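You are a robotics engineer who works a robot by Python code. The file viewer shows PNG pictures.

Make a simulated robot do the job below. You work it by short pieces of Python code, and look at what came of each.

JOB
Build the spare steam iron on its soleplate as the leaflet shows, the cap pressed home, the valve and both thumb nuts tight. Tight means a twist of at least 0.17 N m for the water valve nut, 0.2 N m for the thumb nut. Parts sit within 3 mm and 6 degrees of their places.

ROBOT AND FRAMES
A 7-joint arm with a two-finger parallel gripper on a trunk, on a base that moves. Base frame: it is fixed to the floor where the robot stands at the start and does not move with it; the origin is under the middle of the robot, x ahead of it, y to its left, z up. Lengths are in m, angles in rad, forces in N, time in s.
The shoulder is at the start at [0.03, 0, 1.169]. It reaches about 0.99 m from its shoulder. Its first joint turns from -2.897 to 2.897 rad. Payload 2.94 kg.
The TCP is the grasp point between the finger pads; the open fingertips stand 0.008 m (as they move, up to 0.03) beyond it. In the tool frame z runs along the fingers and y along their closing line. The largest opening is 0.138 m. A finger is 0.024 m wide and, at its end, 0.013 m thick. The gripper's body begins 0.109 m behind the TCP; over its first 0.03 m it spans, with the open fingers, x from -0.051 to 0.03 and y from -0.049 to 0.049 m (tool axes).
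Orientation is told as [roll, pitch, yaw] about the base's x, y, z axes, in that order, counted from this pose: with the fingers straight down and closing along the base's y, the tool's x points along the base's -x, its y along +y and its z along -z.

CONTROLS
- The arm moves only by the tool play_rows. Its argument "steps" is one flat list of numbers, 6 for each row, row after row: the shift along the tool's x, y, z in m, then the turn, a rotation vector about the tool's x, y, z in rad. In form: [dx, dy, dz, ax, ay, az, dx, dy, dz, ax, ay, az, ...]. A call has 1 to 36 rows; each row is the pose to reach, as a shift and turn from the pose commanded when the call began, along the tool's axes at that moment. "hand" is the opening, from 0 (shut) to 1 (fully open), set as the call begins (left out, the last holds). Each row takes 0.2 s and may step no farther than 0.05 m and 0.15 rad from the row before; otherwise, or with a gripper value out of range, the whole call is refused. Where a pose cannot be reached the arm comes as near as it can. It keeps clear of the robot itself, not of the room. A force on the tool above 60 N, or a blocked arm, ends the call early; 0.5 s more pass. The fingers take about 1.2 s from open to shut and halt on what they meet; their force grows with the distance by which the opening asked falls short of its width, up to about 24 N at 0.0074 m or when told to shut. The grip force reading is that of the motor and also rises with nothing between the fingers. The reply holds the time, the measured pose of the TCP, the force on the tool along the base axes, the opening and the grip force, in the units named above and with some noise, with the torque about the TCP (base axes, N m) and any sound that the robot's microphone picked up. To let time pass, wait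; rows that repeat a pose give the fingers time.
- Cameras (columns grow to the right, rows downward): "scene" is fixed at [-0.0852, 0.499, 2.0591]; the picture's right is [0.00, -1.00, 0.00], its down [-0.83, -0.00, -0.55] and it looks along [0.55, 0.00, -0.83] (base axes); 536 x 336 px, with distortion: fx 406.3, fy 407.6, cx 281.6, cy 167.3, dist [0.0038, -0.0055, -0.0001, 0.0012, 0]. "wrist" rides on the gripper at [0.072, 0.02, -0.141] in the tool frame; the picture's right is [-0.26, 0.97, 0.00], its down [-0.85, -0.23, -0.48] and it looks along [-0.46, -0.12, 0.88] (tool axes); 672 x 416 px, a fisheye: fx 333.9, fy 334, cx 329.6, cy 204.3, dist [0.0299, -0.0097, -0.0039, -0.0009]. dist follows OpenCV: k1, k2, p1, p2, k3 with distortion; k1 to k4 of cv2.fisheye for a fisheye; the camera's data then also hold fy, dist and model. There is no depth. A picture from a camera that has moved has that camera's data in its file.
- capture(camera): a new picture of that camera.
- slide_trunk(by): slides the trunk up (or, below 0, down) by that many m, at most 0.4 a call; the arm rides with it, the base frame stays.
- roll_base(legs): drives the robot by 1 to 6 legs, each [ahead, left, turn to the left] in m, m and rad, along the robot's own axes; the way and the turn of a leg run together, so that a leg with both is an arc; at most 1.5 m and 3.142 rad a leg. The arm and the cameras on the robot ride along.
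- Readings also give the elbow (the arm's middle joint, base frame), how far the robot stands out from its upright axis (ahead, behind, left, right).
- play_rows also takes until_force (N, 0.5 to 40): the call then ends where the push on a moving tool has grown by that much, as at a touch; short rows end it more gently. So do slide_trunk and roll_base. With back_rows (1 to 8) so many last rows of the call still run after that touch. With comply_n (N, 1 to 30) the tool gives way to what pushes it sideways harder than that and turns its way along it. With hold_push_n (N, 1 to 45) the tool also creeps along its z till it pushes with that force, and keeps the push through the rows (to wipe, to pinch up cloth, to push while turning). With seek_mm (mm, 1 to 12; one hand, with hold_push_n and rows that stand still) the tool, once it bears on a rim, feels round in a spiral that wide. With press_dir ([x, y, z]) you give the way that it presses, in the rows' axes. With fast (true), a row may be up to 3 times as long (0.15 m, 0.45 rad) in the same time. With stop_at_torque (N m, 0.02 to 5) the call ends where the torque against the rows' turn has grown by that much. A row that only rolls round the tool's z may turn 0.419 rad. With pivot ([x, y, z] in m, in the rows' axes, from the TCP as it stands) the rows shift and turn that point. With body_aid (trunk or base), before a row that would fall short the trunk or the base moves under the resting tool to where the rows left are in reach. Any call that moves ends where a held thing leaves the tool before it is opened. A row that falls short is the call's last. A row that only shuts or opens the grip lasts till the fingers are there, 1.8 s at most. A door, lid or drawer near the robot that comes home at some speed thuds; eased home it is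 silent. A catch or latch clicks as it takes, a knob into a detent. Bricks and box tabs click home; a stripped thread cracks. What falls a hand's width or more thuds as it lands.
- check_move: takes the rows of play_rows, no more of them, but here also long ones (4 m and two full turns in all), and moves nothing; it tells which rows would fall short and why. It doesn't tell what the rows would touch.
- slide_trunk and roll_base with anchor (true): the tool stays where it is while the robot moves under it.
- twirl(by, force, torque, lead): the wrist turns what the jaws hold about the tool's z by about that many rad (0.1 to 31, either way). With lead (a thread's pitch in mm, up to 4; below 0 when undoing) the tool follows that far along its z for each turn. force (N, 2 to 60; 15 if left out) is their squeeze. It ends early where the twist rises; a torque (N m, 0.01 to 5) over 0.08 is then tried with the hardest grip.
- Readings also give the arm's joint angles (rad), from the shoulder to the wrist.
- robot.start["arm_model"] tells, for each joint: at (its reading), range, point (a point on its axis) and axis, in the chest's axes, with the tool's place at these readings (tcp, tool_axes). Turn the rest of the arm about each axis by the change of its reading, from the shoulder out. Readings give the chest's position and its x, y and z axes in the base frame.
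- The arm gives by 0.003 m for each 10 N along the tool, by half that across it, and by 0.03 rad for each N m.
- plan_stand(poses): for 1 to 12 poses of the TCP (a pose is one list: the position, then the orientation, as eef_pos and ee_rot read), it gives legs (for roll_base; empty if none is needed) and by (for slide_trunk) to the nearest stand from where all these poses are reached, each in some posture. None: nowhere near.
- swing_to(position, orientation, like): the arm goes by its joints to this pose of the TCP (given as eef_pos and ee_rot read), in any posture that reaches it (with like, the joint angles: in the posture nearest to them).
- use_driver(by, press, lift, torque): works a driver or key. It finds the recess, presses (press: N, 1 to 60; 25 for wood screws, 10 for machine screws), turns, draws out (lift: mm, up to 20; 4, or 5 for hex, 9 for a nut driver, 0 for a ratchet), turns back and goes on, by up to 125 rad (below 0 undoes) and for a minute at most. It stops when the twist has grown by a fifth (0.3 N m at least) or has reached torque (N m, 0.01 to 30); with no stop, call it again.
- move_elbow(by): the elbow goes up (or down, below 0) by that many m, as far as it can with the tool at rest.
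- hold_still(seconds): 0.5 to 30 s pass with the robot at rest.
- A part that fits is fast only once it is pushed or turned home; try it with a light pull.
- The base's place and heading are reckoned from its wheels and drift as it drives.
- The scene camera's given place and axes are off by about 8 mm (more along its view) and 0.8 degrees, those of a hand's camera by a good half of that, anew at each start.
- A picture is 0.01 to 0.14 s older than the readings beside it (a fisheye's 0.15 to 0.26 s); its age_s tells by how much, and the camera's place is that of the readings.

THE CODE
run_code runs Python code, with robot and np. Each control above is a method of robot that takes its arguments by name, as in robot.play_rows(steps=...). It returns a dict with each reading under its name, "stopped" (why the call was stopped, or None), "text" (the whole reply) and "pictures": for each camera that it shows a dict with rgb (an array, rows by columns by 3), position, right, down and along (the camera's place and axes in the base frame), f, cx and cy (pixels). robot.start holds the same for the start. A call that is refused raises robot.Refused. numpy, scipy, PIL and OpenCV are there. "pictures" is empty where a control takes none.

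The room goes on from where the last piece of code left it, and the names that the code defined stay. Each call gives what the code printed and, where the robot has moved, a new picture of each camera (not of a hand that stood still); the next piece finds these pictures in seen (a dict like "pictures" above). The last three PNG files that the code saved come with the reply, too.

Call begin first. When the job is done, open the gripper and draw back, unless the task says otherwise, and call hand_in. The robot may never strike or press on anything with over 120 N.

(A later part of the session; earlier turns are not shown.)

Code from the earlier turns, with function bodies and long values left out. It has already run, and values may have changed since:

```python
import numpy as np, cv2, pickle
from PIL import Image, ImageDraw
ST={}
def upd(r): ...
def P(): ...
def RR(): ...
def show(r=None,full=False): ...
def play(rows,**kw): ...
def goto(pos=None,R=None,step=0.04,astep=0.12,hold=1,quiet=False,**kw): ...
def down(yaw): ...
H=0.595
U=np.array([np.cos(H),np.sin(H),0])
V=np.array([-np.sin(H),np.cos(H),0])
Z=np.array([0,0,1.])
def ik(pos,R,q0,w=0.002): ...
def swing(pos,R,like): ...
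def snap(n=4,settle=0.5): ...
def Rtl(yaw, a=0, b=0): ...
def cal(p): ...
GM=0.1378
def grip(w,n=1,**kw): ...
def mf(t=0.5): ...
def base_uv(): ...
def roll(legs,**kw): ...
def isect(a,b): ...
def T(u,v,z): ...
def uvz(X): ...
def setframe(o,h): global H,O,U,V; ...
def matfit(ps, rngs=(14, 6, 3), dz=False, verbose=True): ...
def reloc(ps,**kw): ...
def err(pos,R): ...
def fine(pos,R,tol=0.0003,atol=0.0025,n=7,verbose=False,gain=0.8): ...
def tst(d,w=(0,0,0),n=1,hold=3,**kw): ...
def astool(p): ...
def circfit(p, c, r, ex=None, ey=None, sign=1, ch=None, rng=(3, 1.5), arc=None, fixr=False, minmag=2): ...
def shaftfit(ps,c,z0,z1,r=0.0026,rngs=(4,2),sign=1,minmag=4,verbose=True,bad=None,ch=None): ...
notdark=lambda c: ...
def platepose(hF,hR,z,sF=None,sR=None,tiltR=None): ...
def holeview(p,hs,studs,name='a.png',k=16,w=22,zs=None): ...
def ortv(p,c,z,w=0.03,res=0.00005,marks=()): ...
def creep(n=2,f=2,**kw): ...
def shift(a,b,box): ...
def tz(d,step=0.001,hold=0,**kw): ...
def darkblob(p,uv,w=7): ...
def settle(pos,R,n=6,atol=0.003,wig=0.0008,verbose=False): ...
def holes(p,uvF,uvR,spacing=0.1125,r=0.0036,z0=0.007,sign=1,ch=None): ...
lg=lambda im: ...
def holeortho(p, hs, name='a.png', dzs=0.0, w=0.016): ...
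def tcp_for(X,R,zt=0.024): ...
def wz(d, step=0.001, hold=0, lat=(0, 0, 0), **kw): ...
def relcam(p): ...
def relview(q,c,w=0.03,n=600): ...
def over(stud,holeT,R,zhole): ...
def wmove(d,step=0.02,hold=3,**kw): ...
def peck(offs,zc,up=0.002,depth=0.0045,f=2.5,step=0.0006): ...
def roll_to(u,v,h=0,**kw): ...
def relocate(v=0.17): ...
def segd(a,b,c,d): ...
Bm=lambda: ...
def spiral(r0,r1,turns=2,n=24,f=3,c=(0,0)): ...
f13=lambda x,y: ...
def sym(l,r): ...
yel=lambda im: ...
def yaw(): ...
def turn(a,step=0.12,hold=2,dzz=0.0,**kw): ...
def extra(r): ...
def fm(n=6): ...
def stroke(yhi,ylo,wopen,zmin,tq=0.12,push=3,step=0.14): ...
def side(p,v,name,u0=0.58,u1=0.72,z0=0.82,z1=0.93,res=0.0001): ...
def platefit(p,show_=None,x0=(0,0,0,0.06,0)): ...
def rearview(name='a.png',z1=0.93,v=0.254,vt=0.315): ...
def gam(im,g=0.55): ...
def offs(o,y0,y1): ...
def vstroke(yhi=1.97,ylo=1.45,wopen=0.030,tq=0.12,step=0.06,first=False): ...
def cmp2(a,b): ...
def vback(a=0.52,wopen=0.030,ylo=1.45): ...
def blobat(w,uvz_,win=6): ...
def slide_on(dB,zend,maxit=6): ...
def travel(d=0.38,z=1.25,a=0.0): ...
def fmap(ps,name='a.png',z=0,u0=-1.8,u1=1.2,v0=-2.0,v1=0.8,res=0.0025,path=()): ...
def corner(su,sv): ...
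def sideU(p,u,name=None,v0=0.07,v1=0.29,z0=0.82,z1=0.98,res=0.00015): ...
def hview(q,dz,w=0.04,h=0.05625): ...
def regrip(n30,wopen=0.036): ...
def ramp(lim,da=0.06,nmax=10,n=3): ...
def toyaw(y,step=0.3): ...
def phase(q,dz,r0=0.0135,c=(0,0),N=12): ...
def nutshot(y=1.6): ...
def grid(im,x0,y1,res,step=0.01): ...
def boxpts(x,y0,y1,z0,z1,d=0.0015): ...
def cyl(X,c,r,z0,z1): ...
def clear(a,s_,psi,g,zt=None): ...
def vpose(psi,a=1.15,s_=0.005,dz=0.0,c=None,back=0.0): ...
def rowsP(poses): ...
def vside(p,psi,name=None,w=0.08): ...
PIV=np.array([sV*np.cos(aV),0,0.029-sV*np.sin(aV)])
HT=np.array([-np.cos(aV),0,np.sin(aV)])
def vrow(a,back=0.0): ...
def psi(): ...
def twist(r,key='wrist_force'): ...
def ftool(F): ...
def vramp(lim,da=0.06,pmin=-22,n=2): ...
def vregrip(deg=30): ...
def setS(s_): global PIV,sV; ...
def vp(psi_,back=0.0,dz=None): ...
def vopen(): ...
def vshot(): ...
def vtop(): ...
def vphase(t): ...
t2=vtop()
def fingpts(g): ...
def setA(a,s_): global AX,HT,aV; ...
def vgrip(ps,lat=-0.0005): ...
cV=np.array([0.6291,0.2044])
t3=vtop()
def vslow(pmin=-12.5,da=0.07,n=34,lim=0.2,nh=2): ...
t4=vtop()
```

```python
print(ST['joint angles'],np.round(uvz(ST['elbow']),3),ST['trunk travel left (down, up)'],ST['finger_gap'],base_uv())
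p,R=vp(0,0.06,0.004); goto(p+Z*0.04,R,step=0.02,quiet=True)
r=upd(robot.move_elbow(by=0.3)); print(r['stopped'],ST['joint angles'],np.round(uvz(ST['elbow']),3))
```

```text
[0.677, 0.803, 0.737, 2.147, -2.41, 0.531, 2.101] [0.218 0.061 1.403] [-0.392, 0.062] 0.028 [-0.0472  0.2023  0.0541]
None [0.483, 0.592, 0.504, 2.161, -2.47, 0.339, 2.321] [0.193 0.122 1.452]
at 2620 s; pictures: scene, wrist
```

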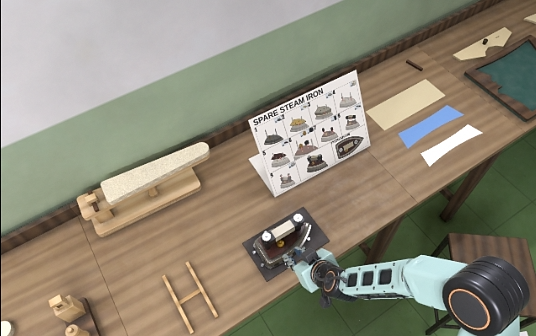

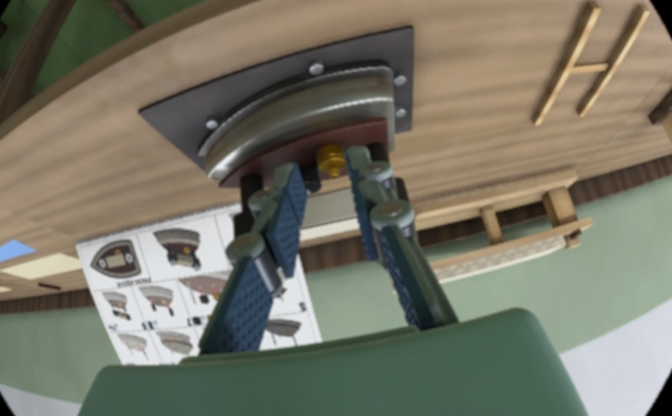

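```python
b=base_uv(); q0=np.array([0.05,0.5,0,2.25,0,-0.5,0])
for ub in (-0.3,-0.2,0.0,0.06,0.10,0.14):
    for dzt in (0.05,0,-0.15,-0.3):
        out=[]
        for ps in (13,0,-13):
            p,R=vp(ps); q_,e=ik(p-U*(ub-b[0])-Z*dzt,R,q0); out.append((np.round(q_[[3,4,5]],2).tolist(),round(e,3)))
        print(ub,dzt,out)
```

```text
-0.3 0.05 [([0.2, 0.1, 0.65], np.float64(0.008)), ([0.22, -0.0, 0.61], np.float64(0.003)), ([0.2, -0.11, 0.65], np.float64(0.008))]
-0.3 0 [([0.22, 0.09, 0.72], np.float64(0.003)), ([0.37, -0.0, 0.61], np.float64(0.0)), ([0.22, -0.1, 0.72], np.float64(0.003))]
-0.3 -0.15 [([0.2, 0.08, 0.92], np.float64(0.007)), ([0.23, -0.0, 0.89], np.float64(0.002)), ([0.2, -0.09, 0.92], np.float64(0.007))]
-0.3 -0.3 [([0.19, 0.06, 1.05], np.float64(0.034)), ([0.2, -0.02, 1.04], np.float64(0.03)), ([0.19, -0.1, 1.05], np.float64(0.034))]
-0.2 0.05 [([1.21, -0.13, 0.14], np.float64(0.0)), ([1.24, 0.0, 0.08], np.float64(0.0)), ([1.21, 0.13, 0.14], np.float64(0.0))]
-0.2 0 [([1.24, -0.09, 0.2], np.float64(0.0)), ([1.28, 0.0, 0.14], np.float64(0.0)), ([1.24, 0.09, 0.2], np.float64(0.0))]
-0.2 -0.15 [([1.21, 0.04, 0.45], np.float64(0.0)), ([1.24, 0.0, 0.4], np.float64(0.0)), ([1.21, -0.04, 0.45], np.float64(0.0))]
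-0.2 -0.3 [([0.94, 0.09, 0.81], np.float64(0.0)), ([0.98, 0.0, 0.76], np.float64(0.0)), ([0.94, -0.09, 0.81], np.float64(0.0))]
0.0 0.05 [([2.05, -0.37, -0.39], np.float64(0.0)), ([2.07, 0.0, -0.42], np.float64(0.0)), ([2.05, 0.38, -0.39], np.float64(0.0))]
0.0 0 [([2.08, -0.38, -0.28], np.float64(0.0)), ([2.1, 0.0, -0.32], np.float64(0.0)), ([2.08, 0.38, -0.28], np.float64(0.0))]
0.0 -0.15 [([2.05, -0.03, 0.1], np.float64(0.0)), ([2.07, 0.0, 0.06], np.float64(0.0)), ([2.05, 0.03, 0.1], np.float64(0.0))]
0.0 -0.3 [([1.84, 0.39, 0.54], np.float64(0.0)), ([1.86, -0.0, 0.47], np.float64(0.0)), ([1.84, -0.39, 0.54], np.float64(0.0))]
0.06 0.05 [([2.24, -0.37, -0.54], np.float64(0.0)), ([2.27, 0.0, -0.57], np.float64(0.0)), ([2.24, 0.37, -0.54], np.float64(0.0))]
0.06 0 [([2.28, -0.41, -0.42], np.float64(0.0)), ([2.3, 0.0, -0.45], np.float64(0.0)), ([2.27, 0.41, -0.42], np.float64(0.0))]
0.06 -0.15 [([2.24, -1.65, -0.27], np.float64(0.0)), ([2.27, 0.0, -0.01], np.float64(0.0)), ([2.24, 1.65, -0.28], np.float64(0.0))]
0.06 -0.3 [([2.02, 0.44, 0.53], np.float64(0.0)), ([2.04, -0.0, 0.45], np.float64(0.0)), ([2.02, -0.45, 0.53], np.float64(0.0))]
0.1 0.05 [([2.36, -0.36, -0.64], np.float64(0.0)), ([2.39, 0.0, -0.66], np.float64(0.0)), ([2.36, 0.36, -0.64], np.float64(0.0))]
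0.1 0 [([2.4, -0.41, -0.51], np.float64(0.0)), ([2.42, 0.0, -0.53], np.float64(0.0)), ([2.4, 0.41, -0.51], np.float64(0.0))]
0.1 -0.15 [([2.37, -1.55, -0.24], np.float64(0.0)), ([2.39, 0.01, -0.04], np.float64(0.0)), ([2.36, 1.56, -0.24], np.float64(0.0))]
0.1 -0.3 [([2.13, 0.38, 0.52], np.float64(0.0)), ([2.15, -0.0, 0.45], np.float64(0.0)), ([2.13, -0.39, 0.52], np.float64(0.0))]
0.14 0.05 [([2.48, -0.35, -0.74], np.float64(0.0)), ([2.51, 0.0, -0.77], np.float64(0.0)), ([2.48, 0.36, -0.74], np.float64(0.0))]
0.14 0 [([2.52, -0.41, -0.6], np.float64(0.0)), ([2.55, 0.0, -0.62], np.float64(0.0)), ([2.52, 0.41, -0.6], np.float64(0.0))]
0.14 -0.15 [([2.48, -1.48, -0.24], np.float64(0.0)), ([2.51, 0.03, -0.06], np.float64(0.0)), ([2.48, 1.49, -0.25], np.float64(0.0))]
0.14 -0.3 [([2.23, 0.27, 0.51], np.float64(0.0)), ([2.25, -0.0, 0.47], np.float64(0.0)), ([2.23, -0.27, 0.52], np.float64(0.0))]
at 2620 s; pictures: none, as the robot has not moved
```

```python
goto(T(0.50,0.21,1.05),RR(),step=0.02,quiet=True)
goto(T(0.48,0.21,1.18),Rtl(H,0.5),step=0.02,astep=0.08,quiet=True); print(ST['joint angles'])
r=swing(T(0.46,0.21,1.2),down(H),[0.05,0.2,0,1.7,0,1.2,0]); show(r); print(ST['joint angles'])
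```

```text
[1.478, 0.368, 1.689, 1.986, -0.661, 0.784, 0.564]
t 2628.5 pos [0.3759, 0.4023, 1.2005] rot [-0.004, -0.001, 0.482] F [0.4, 0.1, -0.6] M [0.0, -0.01, -0.04] gap 0.028 gf 0.1 stop None
[0.052, 0.271, 0.019, 1.504, -0.01, 1.365, 0.023]
at 2628 s; pictures: scene, wrist
```

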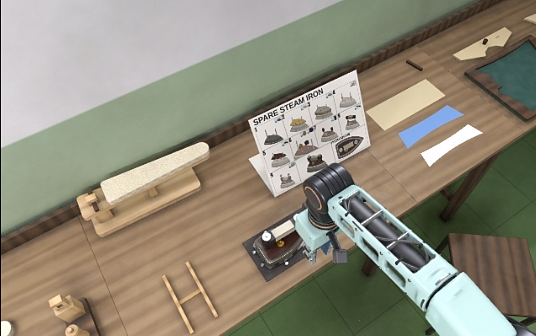

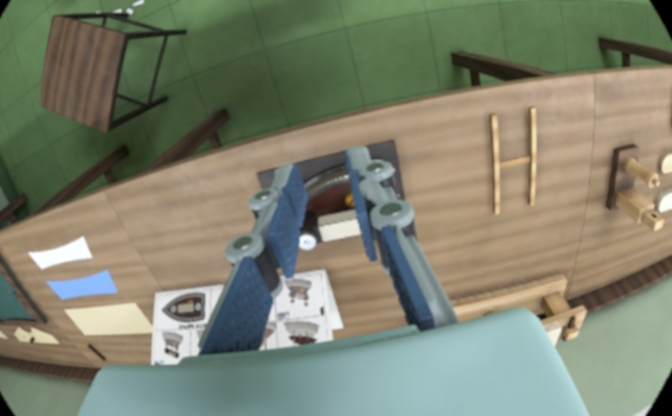

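```python
grip(GM)
roll_to(0.065,0.203,base_uv()[2]); r=upd(robot.slide_trunk(by=0.04))
ps=[]
for u_,v_,z_,a_ in ((0.68,0.18,1.07,-0.1),(0.67,0.17,1.05,-0.1)):
    r=goto(T(u_,v_,z_),Rtl(H,a_),astep=0.14,quiet=True); ps.append(cal(snap()))
matfit(ps,dz=True); reloc(ps); print(base_uv())
grip(0.030,2)
def vin():
    goto(T(0.572,0.205,0.965),Rtl(H,0.3),step=0.02,quiet=True)
    p,R=vp(0,0.03,0.01); goto(p,R,step=0.01,astep=0.08,until_force=4,quiet=True)
def vtop():
    p,R=vp(0,0.03,0.01); goto(p,R,step=0.008,astep=0.06,until_force=4,quiet=True)
    goto(T(0.572,0.205,0.965),Rtl(H,0.3),step=0.015,quiet=True)
    goto(T(0.565,0.25,0.97),down(H+1.57),quiet=True)
    goto(T(0.568,0.25,0.91),down(H+1.57),step=0.012,until_force=3,quiet=True)
    s=snap(20); q=relcam(s); c=cV-uvz(P())[:2]; dz=0.896-P()[2]
    goto(T(0.565,0.25,0.97),down(H+1.57),step=0.02,quiet=True)
    vin()
    return q,c,dz
goto(T(0.575,0.205,1.05),Rtl(H,0.1),quiet=True); vin()
p,R=vp(13,0.018); goto(p,R,step=0.005,astep=0.06,until_force=4,quiet=True); settle(p,R,4)
s=snap(10); q=relcam(s); print(ST['joint angles'],uvz(P()+RR()@PIV))
c=uvz(P()+RR()@(PIV+HT*0.018))-uvz(P()); c[2]=0.896-P()[2]
Image.fromarray(np.hstack([gam(relview(q,c,0.05,700)),gam(vside(cal(s),np.radians(psi())))[:675][np.clip(np.arange(700),0,674)]])).save('a.png')
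```

```text
dt 1.4 [0.0675 0.2029 0.0591] None [0.561, 0.283, 0.288, 0.283]
mat: du,dv mm [ 0.27 -0.32] dth -0.0014 dz -0.94 n [60 60 60 60] rms 0.53
mat: du,dv mm [ 0.17 -0.24] dth -0.0015 dz 0.0 n [60 60 60 60] rms 0.52
[0.0679 0.2023 0.0606]
settled; rot err [ 2.3  2.  -0.1] res [-0.75 -0.05  0.  ]
[0.239, 0.702, 0.049, 2.325, -0.391, -0.579, 0.019] [0.6117 0.2009 0.8905]
at 2653 s; pictures: scene, wrist, a.png
```

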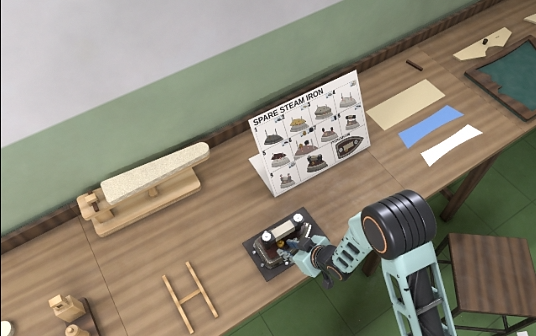

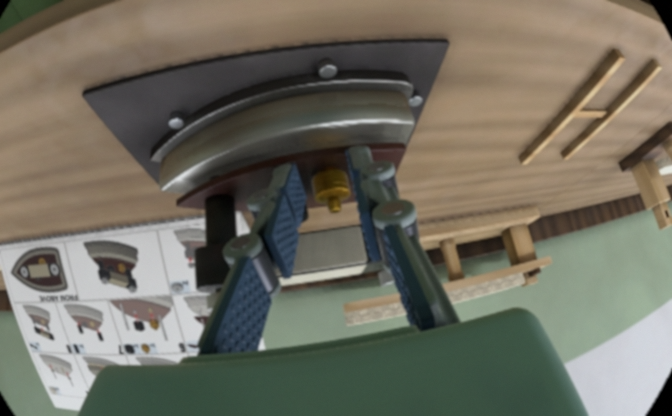

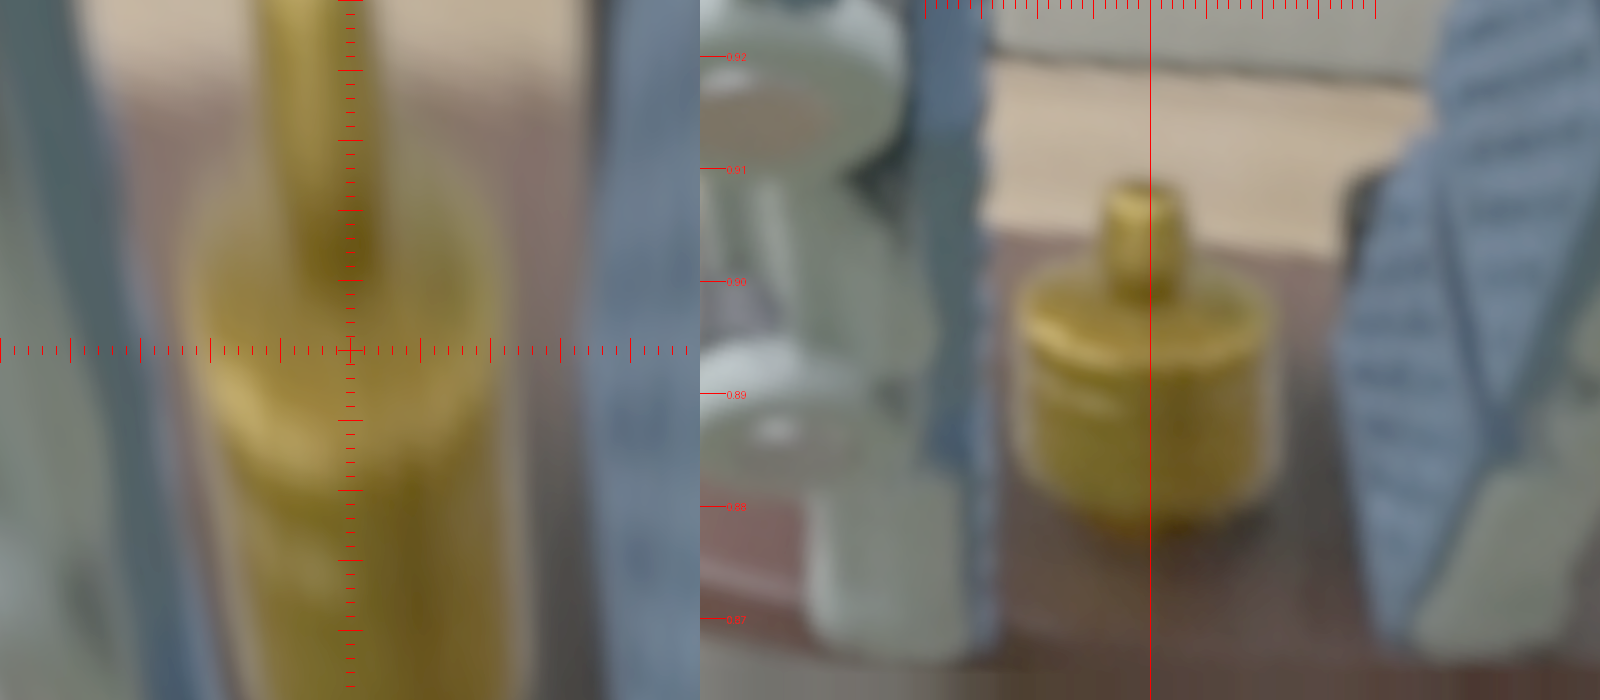

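```python
def vadv(d):
    n=int(round(d/0.002)); r=play([vrow(0,-d*k/n) for k in range(1,n+1)]+[vrow(0,-d)],until_force=3)
    if r['stopped']: print('approach stopped',np.round(uvz(P()+RR()@PIV),4)); return False
    r=grip(0.0,4); F=mf(1); print('grip',np.round(uvz(P()+RR()@PIV),4),round(psi(),1),ST['finger_gap'],extra(r),ftool(F),twist(ST,'mean force'))
    if np.linalg.norm(F)>2: play([list(np.r_[RR().T@F/12000,0,0,0])])
    return True
def vbrisk(to=-12.5,step=0.06,nh=3):
    d=np.radians(psi()-to); n=int(np.ceil(d/step))
    r=play([vrow(d*(k+1)/n) for k in range(n)]); e=extra(r); m0=twist(r); F0=ftool(np.array(r['wrist_force']))
    a=[upd(robot.hold_still(seconds=0.5)) for i in range(nh)]; ms=[twist(x,'mean force') for x in a]; e+=''.join(extra(x) for x in a)
    F=np.mean([x['mean force'] for x in a],0)
    print('psi',round(psi(),1),'F',F0,ftool(F),'T',m0,ms,'gap',ST['finger_gap'],e,r['stopped'] or '')
    return m0,ms,e
def vopen():
    F=mf()
    if np.linalg.norm(F)>2: play([list(np.r_[RR().T@F/12000,0,0,0])])
    r=grip(0.029,2); e=extra(r)
    r=play([vrow(0,b) for b in (0.003,0.007,0.012,0.018,0.024)],until_force=4); e+=extra(r)
    if e or r['stopped']: print('vopen',e,r['stopped'])
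if vadv(0.018):
    vbrisk()
    vopen(); t5=vtop(); print(vphase(t5))
    Image.fromarray(np.hstack([gam(relview(t[0],[*t[1],t[2]],0.036,700)) for t in (t4,t5)])).save('a.png')
```

```text
grip [0.6288 0.2036 0.8898] 13.0 0.0227  [0.5 0.5 0. ] -0.029
psi -12.3 F [-3.7  3.3  0.2] [-3.8  3.2  1.1] T 0.116 [0.07, 0.098, 0.044] gap 0.023  
{'r': 11.23, 'amp': 0.083, 'vertex': 1.4, 'flat': -13.6}
at 2681 s; pictures: scene, wrist, a.png
```

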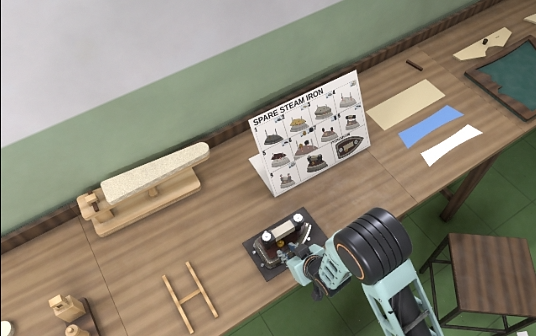

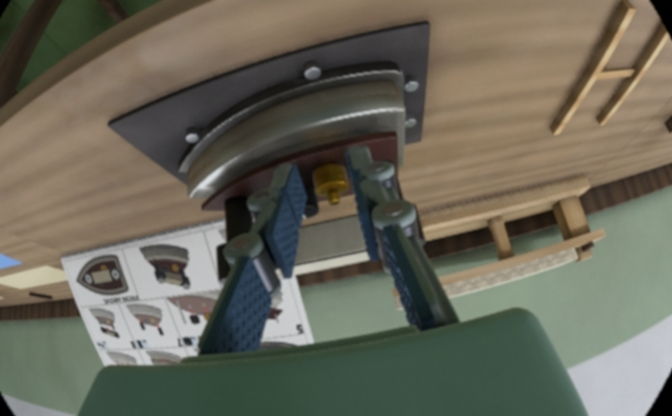

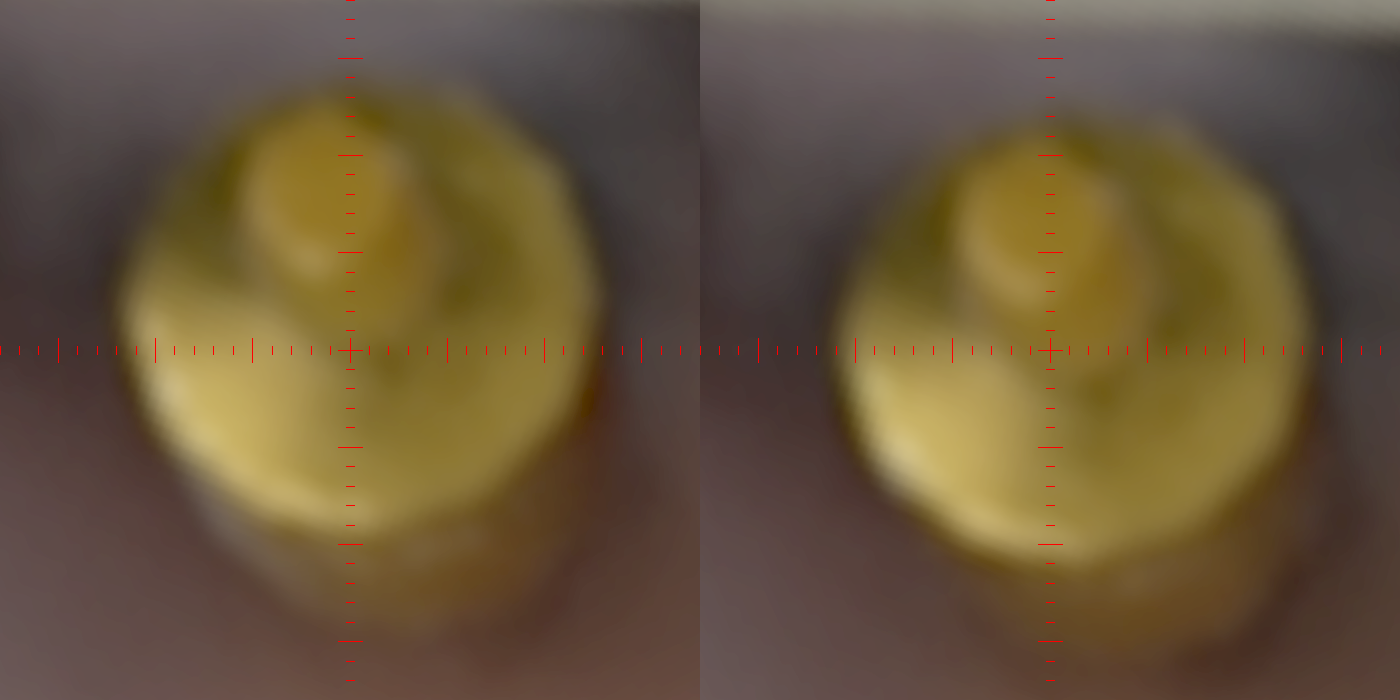

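```python
setA(0.58,0.002); dzV=-0.0005
p,R=vp(3.5,0.03,0.006); goto(p,R,step=0.005,astep=0.06,until_force=4,quiet=True)
p,R=vp(3.5,0.018); p=p-V*0.0005; goto(p,R,step=0.004,astep=0.06,until_force=3,quiet=True); settle(p,R,4)
print(ST['finger_gap'])
if vadv(0.018):
    done=vramp(0.26,da=0.016,pmin=-6,n=4)
```

```text
settled; rot err [0.7 0.4 2. ] res [-0.3 -0.7 -0.3]
0.0289
approach stopped [0.6171 0.2036 0.8871]
at 2689 s; pictures: scene, wrist
```

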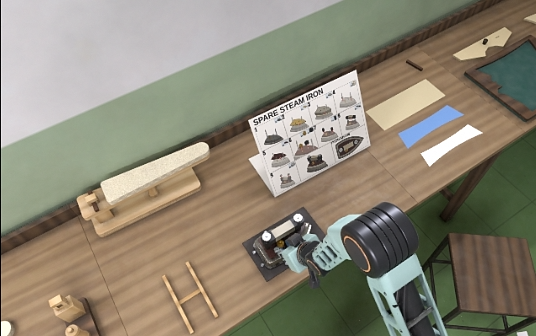

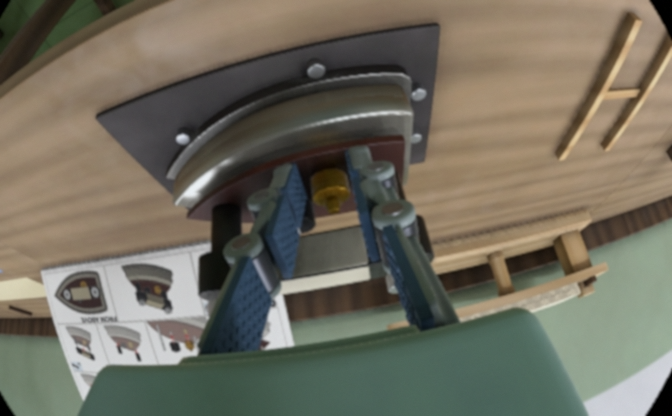

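```python
wmove([-0.001,0,0.002],hold=2)
d=(T(*cV,0)-(P()+RR()@PIV))@(RR()@HT); print(d)
if vadv(d):
    done=vramp(0.26,da=0.016,pmin=-6,n=4)
```

```text
0.013427428996103184
grip [0.629  0.2036 0.8891] 3.4 0.0225  [ 0.1 -2.1 -0.1] -0.001
psi 2.7 F(h,l,z) [ 0.3 -0.4 -0. ] T 0.149 [0.176, 0.073, 0.075, 0.089] gap 0.0225  
psi 1.8 F(h,l,z) [0.3 0.6 0.1] T 0.185 [0.072, 0.071, 0.092, 0.089] gap 0.0225  
psi 1.2 F(h,l,z) [0.2 0.5 0. ] T 0.182 [0.116, 0.104, 0.053, 0.078] gap 0.0225  
psi -0.0 F(h,l,z) [0.4 0.2 0.2] T 0.168 [0.07, 0.126, 0.062, 0.069] gap 0.0225  
psi -1.0 F(h,l,z) [-0.   0.6  0. ] T 0.211 [0.112, 0.061, 0.088, 0.064] gap 0.0225  
psi -1.8 F(h,l,z) [0.4 0.3 0.1] T 0.133 [0.116, 0.079, 0.083, 0.065] gap 0.0225  
psi -2.8 F(h,l,z) [ 0.4  0.6 -0.1] T 0.173 [0.109, 0.091, 0.086, 0.07] gap 0.0225  
psi -3.7 F(h,l,z) [ 0.   0.6 -0.1] T 0.192 [0.091, 0.073, 0.061, 0.109] gap 0.0225  
psi -4.4 F(h,l,z) [ 0.1  0.1 -0.1] T 0.175 [0.083, 0.089, 0.054, 0.089] gap 0.0225  
psi -5.6 F(h,l,z) [ 2.2 -0.7  0.3] T 0.157 [0.104, 0.083, 0.073, 0.071] gap 0.0225  
psi -6.5 F(h,l,z) [0.1 0.1 0.3] T 0.155 [0.093, 0.065, 0.068, 0.087] gap 0.0225
at 2726 s; pictures: scene, wrist
```

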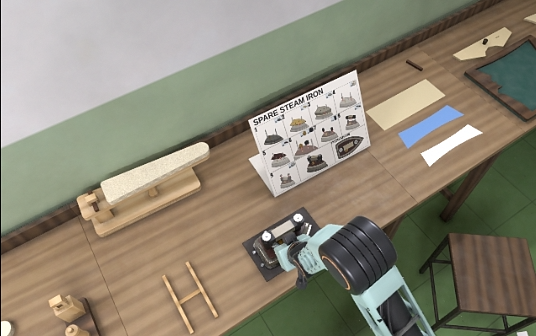

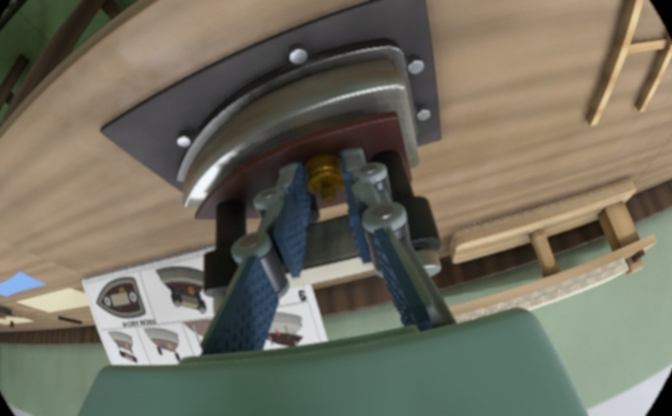

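```python
wmove([0,0,0],hold=1); dzV=0.0012
vopen(); t6=vtop(); print(vphase(t6))
Image.fromarray(np.hstack([gam(relview(t[0],[*t[1],t[2]],0.036,700)) for t in (t5,t6)])).save('a.png')
```

```text
{'r': 11.27, 'amp': 0.069, 'vertex': -2.1, 'flat': 12.9}
at 2744 s; pictures: scene, wrist, a.png
```

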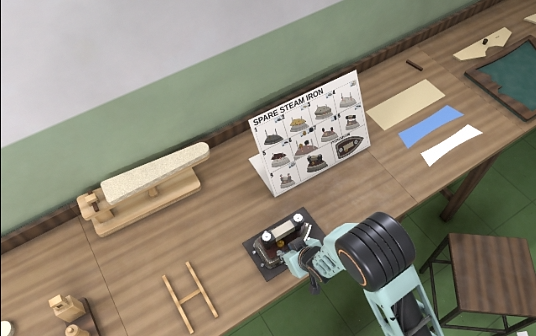

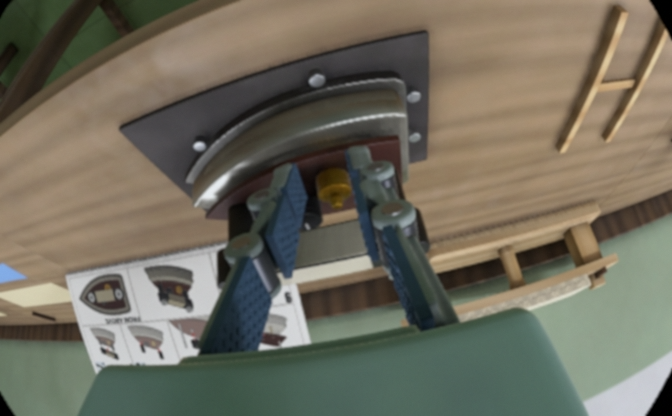

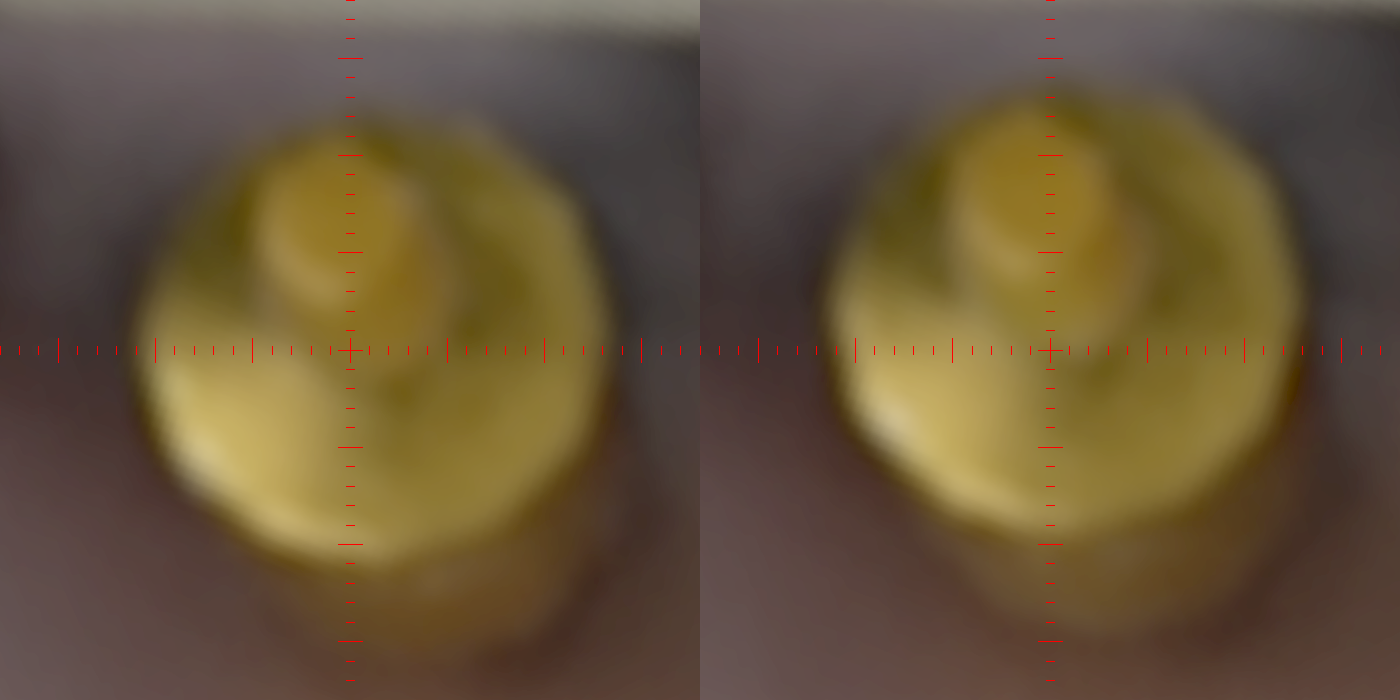

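```python
def vgo(ps,lat=-0.0004):
    p,R=vp(ps,0.03,0.006); goto(p,R,step=0.006,astep=0.06,until_force=4,quiet=True)
    p,R=vp(ps,0.018); p=p+V*lat; goto(p,R,step=0.004,astep=0.06,until_force=3,quiet=True); settle(p,R,4)
    if vadv(0.018): return True
    wmove([-0.001,0,0.0015],hold=2)
    return vadv((T(*cV,0)-(P()+RR()@PIV))@(RR()@HT))
setA(0.75,0.0025); dzV=0.001
if vgo(-1):
    done=vslow(pmin=-16,da=0.06,n=34,lim=0.14,nh=4)
```

```text
settled; rot err [-2.2  1.1 -0.4] res [ 0.5  -0.1   0.45]
grip [0.6291 0.2047 0.8917] -1.0 0.0226  [ 0.2  2.  -0.1] -0.014
psi -4.0 F(h,l,z) [-0.  -0.1  0.2] T 0.087 [0.078, 0.079, 0.049, 0.093] gap 0.0226  
psi -7.5 F(h,l,z) [ 0.2 -0.  -0.2] T 0.134 [0.105, 0.122, 0.082, 0.104] gap 0.0226  
psi -11.0 F(h,l,z) [-0.1  0.1 -0.1] T 0.112 [0.105, 0.111, 0.067, 0.109] gap 0.0226  
psi -14.4 F(h,l,z) [0.3 0.7 0.1] T 0.124 [0.084, 0.068, 0.093, 0.096] gap 0.0226
at 2792 s; pictures: scene, wrist
```

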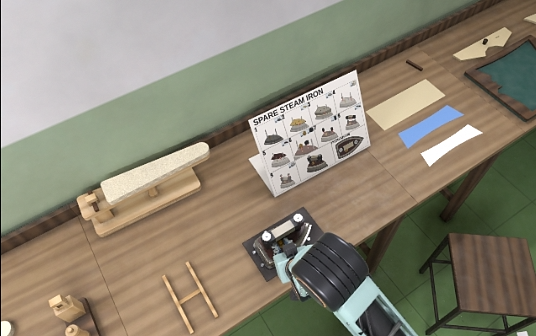

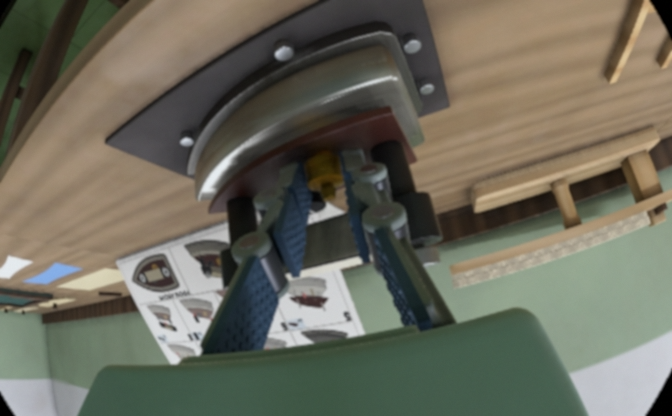

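```python
vopen(); t7=vtop(); print(vphase(t7))
Image.fromarray(np.hstack([gam(relview(t[0],[*t[1],t[2]],0.036,700)) for t in (t6,t7)])).save('a.png')
```

```text
{'r': 11.29, 'amp': 0.083, 'vertex': -7.2, 'flat': 7.8}
at 2811 s; pictures: scene, wrist, a.png
```

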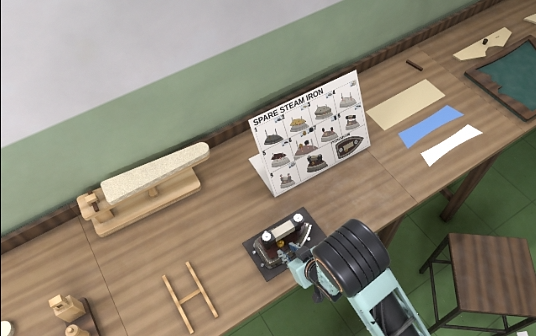

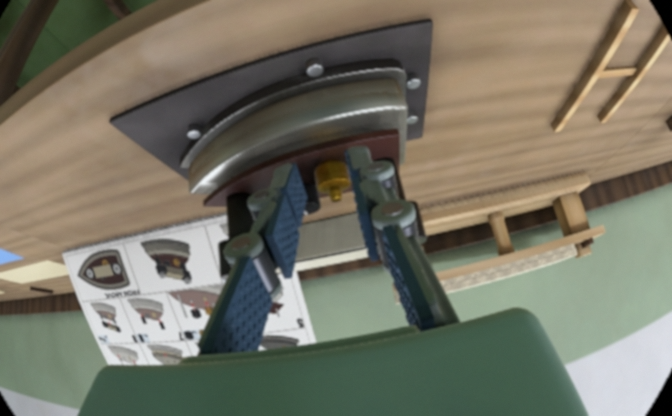

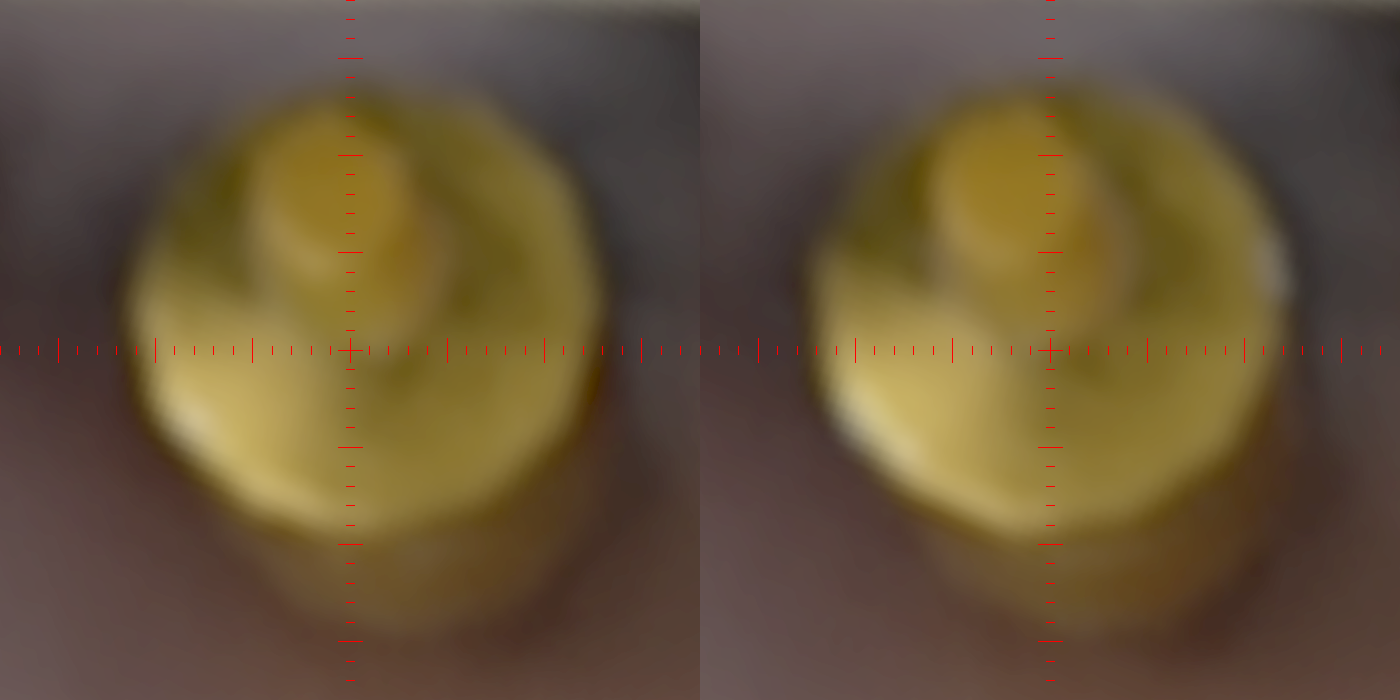

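```python
def vlong(pmin=-18,rate=1.1,n=20):
    out=[]
    while psi()>pmin+0.6:
        d=min(np.radians(rate*0.2*n),np.radians(psi()-pmin)); m=max(3,int(round(np.degrees(d)/rate/0.2)))
        F=np.array(ST['wrist_force']); c=RR().T@F/15000*(np.linalg.norm(F)>4)
        r=play([list(np.array(vrow(d*(k+1)/m))+np.r_[c,0,0,0]) for k in range(m)]); e=extra(r)
        print('psi',round(psi(),1),'F',ftool(np.array(r['wrist_force'])),'T',twist(r),'gap',ST['finger_gap'],e,r['stopped'] or '')
        if r['stopped'] or 'heard' in e or np.linalg.norm(r['wrist_force'])>14: return True
    a=[upd(robot.hold_still(seconds=0.5)) for i in range(3)]; print('rest',[twist(x,'mean force') for x in a],''.join(extra(x) for x in a))
    return False
setA(0.8,0.003); dzV=0.001
if vgo(17,0.0):
    done=vlong()
    if not done:
        vopen(); t8=vtop(); print(vphase(t8))
        Image.fromarray(np.hstack([gam(relview(t[0],[*t[1],t[2]],0.036,700)) for t in (t7,t8)])).save('a.png')
```

```text
settled; rot err [-1.5  5.5 -3. ] res [-0.5   0.25 -0.25]
grip [0.6294 0.2043 0.891 ] 17.2 0.0231  [ 0.1 -0.6  0.1] 0.011
psi 12.9 F [-0.7 -1.6 -0.4] T 0.099 gap 0.0231  
psi 8.3 F [-1.1 -0.8 -0.4] T 0.105 gap 0.0231  
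psi 4.1 F [ 0.7 -0.6  0.6] T 0.09 gap 0.0231  
psi -0.7 F [ 1.8 -1.3  1.2] T 0.152 gap 0.0231  
psi -4.6 F [ 1.6 -1.8  0.2] T 0.172 gap 0.0231  
psi -9.2 F [0.2 0.  0.6] T 0.139 gap 0.0231  
psi -13.5 F [ 0.9 -0.4  0.8] T 0.108 gap 0.0231  
psi -17.8 F [ 1.7 -0.6 -0.5] T 0.141 gap 0.0231  
rest [0.096, 0.114, 0.133] 
{'r': 11.19, 'amp': 0.098, 'vertex': 13.6, 'flat': -1.4}
at 2883 s; pictures: scene, wrist, a.png
```

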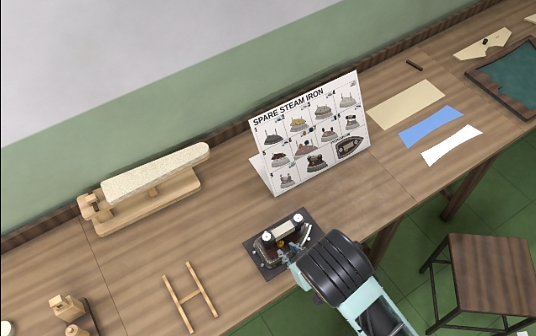

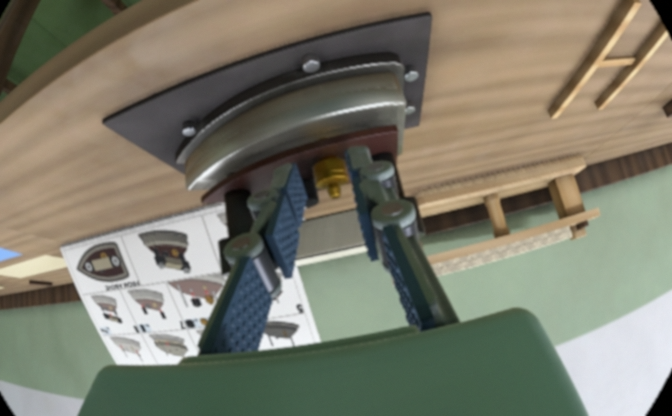

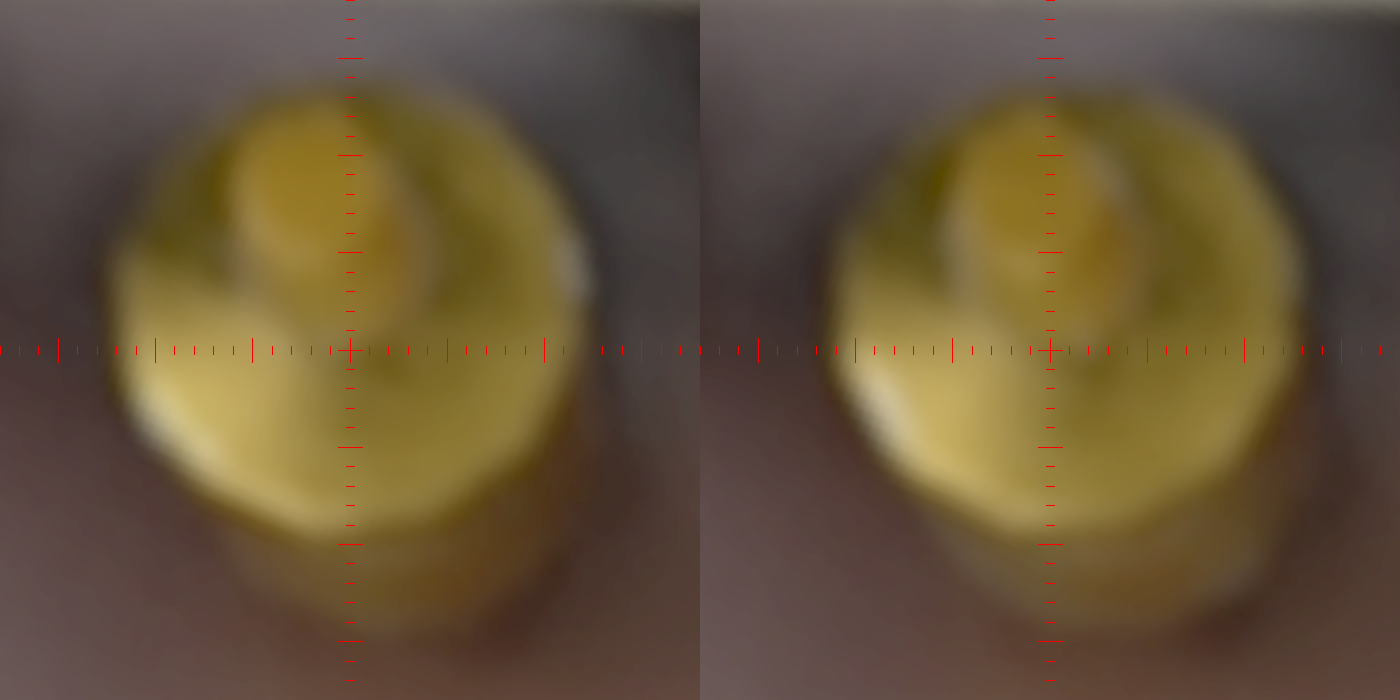

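```python
setA(0.75,0.0025); dzV=0.001
if vgo(15,0.0):
    done=vramp(0.26,da=0.018,pmin=11,n=3)
    if not done: done=vlong(pmin=-15,rate=1.0)
    if not done:
        vopen(); t9=vtop(); print(vphase(t9))
        Image.fromarray(np.hstack([gam(relview(t[0],[*t[1],t[2]],0.036,700)) for t in (t8,t9)])).save('a.png')
```

```text
settled; rot err [ 9.7  3.5 -2. ] res [ 0.35 -0.15  0.5 ]
grip [0.63   0.2054 0.8911] 15.1 0.0233  [1.2 1.1 0.2] 0.011
psi 14.2 F(h,l,z) [ 0.5  0.9 -0. ] T 0.099 [0.12, 0.086, 0.077] gap 0.0233  
psi 13.2 F(h,l,z) [1.2 2.2 0.1] T 0.058 [0.126, 0.09, 0.081] gap 0.0233  
psi 12.1 F(h,l,z) [0.2 1.3 0.2] T 0.084 [0.09, 0.086, 0.067] gap 0.0233  
psi 11.1 F(h,l,z) [-0.1  1.1  0.2] T 0.069 [0.031, 0.013, 0.021] gap 0.0228  
psi 6.9 F [-0.3  0.8 -0.4] T 0.026 gap 0.0228  
psi 3.3 F [-2.6  0.9 -0.3] T 0.125 gap 0.0228  
psi -1.0 F [-1.6  1.7  0.5] T 0.081 gap 0.0228  
psi -4.5 F [1.1 3.2 0.1] T 0.124 gap 0.0228  
psi -8.6 F [ 2.5  1.1 -0.1] T 0.141 gap 0.0228  
psi -12.8 F [ 3.   0.8 -0.2] T 0.196 gap 0.0228  
psi -15.0 F [-0.5 -0.3  0.9] T 0.145 gap 0.0228  
rest [0.114, 0.105, 0.117] 
{'r': 11.2, 'amp': 0.087, 'vertex': 8.7, 'flat': -6.3}
at 2955 s; pictures: scene, wrist, a.png
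```

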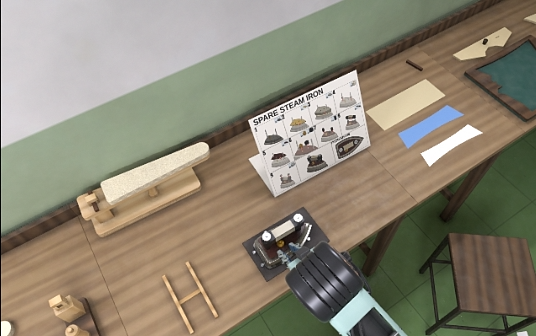

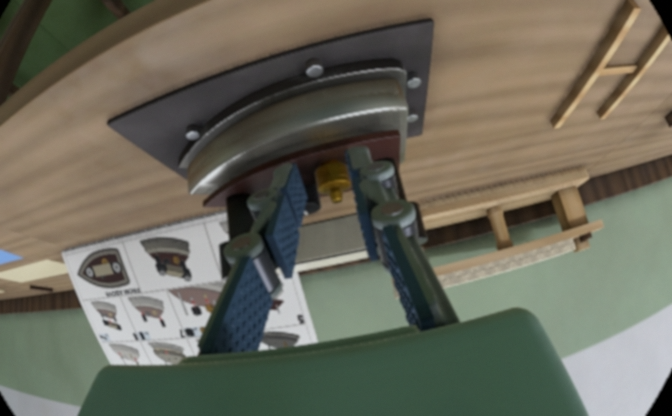

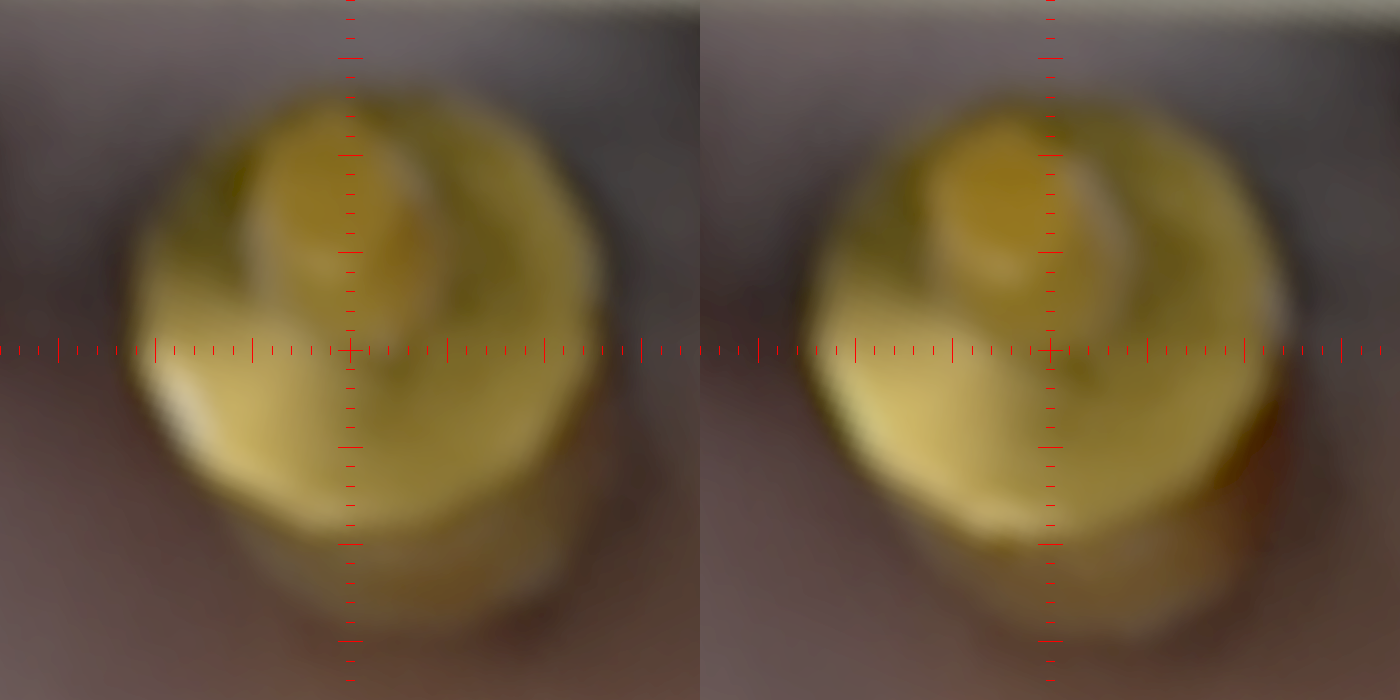

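```python
for a,s_ in ((0.9,0.004),(1.0,0.005),(1.1,0.006)):
    print(a,s_,*[(p,clear(a,s_,np.radians(p),0.023).tolist()) for p in (-32,-26,-20,20,26)],'open',clear(a,s_,np.radians(-14),0.028).tolist(),clear(a,s_,np.radians(-26),0.028).tolist())
setA(0.95,0.0045); dzV=0.001
grip(0.033,1); grip(0.027,2); print(ST['finger_gap'])
if vgo(-14,-0.0006):
    done=vramp(0.26,da=0.018,pmin=-24,n=3)
```

```text
0.9 0.004 (-32, [-3.9, 4.6, 17.7]) (-26, [-0.6, 4.7, 16.5]) (-20, [2.0, 4.2, 15.0]) (20, [2.0, 8.3, 3.6]) (26, [-0.6, 10.8, 3.1]) open [3.3, 0.9, 13.2] [-1.7, 2.2, 16.5]
1.0 0.005 (-32, [-2.0, 4.6, 18.2]) (-26, [1.4, 4.7, 17.0]) (-20, [3.0, 4.2, 15.5]) (20, [3.0, 8.3, 3.8]) (26, [1.4, 10.8, 3.2]) open [4.2, 0.9, 13.8] [0.3, 2.2, 17.0]
1.1 0.006 (-32, [-0.3, 4.6, 18.6]) (-26, [2.8, 4.7, 17.5]) (-20, [4.1, 4.2, 16.1]) (20, [4.1, 8.3, 3.8]) (26, [2.8, 10.8, 3.2]) open [5.1, 0.9, 14.3] [2.1, 2.2, 17.5]
0.0267
settled; rot err [ 3.8 -8.3 -1.5] res [ 0.1 -0.5  0.4]
grip [0.6301 0.2048 0.8915] -13.8 0.0227  [0.1 2.4 0. ] 0.025
psi -15.0 F(h,l,z) [ 0.1 -0.1  0.1] T 0.172 [0.103, 0.144, 0.099] gap 0.0227  
psi -15.9 F(h,l,z) [ 0.2  0.2 -0.1] T 0.186 [0.112, 0.078, 0.067] gap 0.0227  
psi -17.1 F(h,l,z) [0.3 0.4 0.4] T 0.15 [0.086, 0.037, 0.054] gap 0.0227  
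psi -18.1 F(h,l,z) [ 2.5 -0.6 -0.1] T 0.143 [0.167, 0.125, 0.11] gap 0.0227  
psi -19.1 F(h,l,z) [ 2.5 -0.3  0.5] T 0.169 [0.136, 0.087, 0.093] gap 0.0227  
psi -20.1 F(h,l,z) [ 2.5 -0.6  0.3] T 0.135 [0.1, 0.117, 0.119] gap 0.0227  
psi -21.3 F(h,l,z) [ 2.7 -0.7  0.7] T 0.199 [0.161, 0.06, 0.085] gap 0.0227  
psi -22.2 F(h,l,z) [ 2.8 -0.5 -0. ] T 0.214 [0.145, 0.098, 0.105] gap 0.0227  
psi -23.1 F(h,l,z) [ 3.2 -1.   0.3] T 0.197 [0.131, 0.096, 0.092] gap 0.0227  
psi -24.3 F(h,l,z) [ 2.6 -0.9  0.2] T 0.205 [0.105, 0.118, 0.09] gap 0.0227
at 2993 s; pictures: scene, wrist
```

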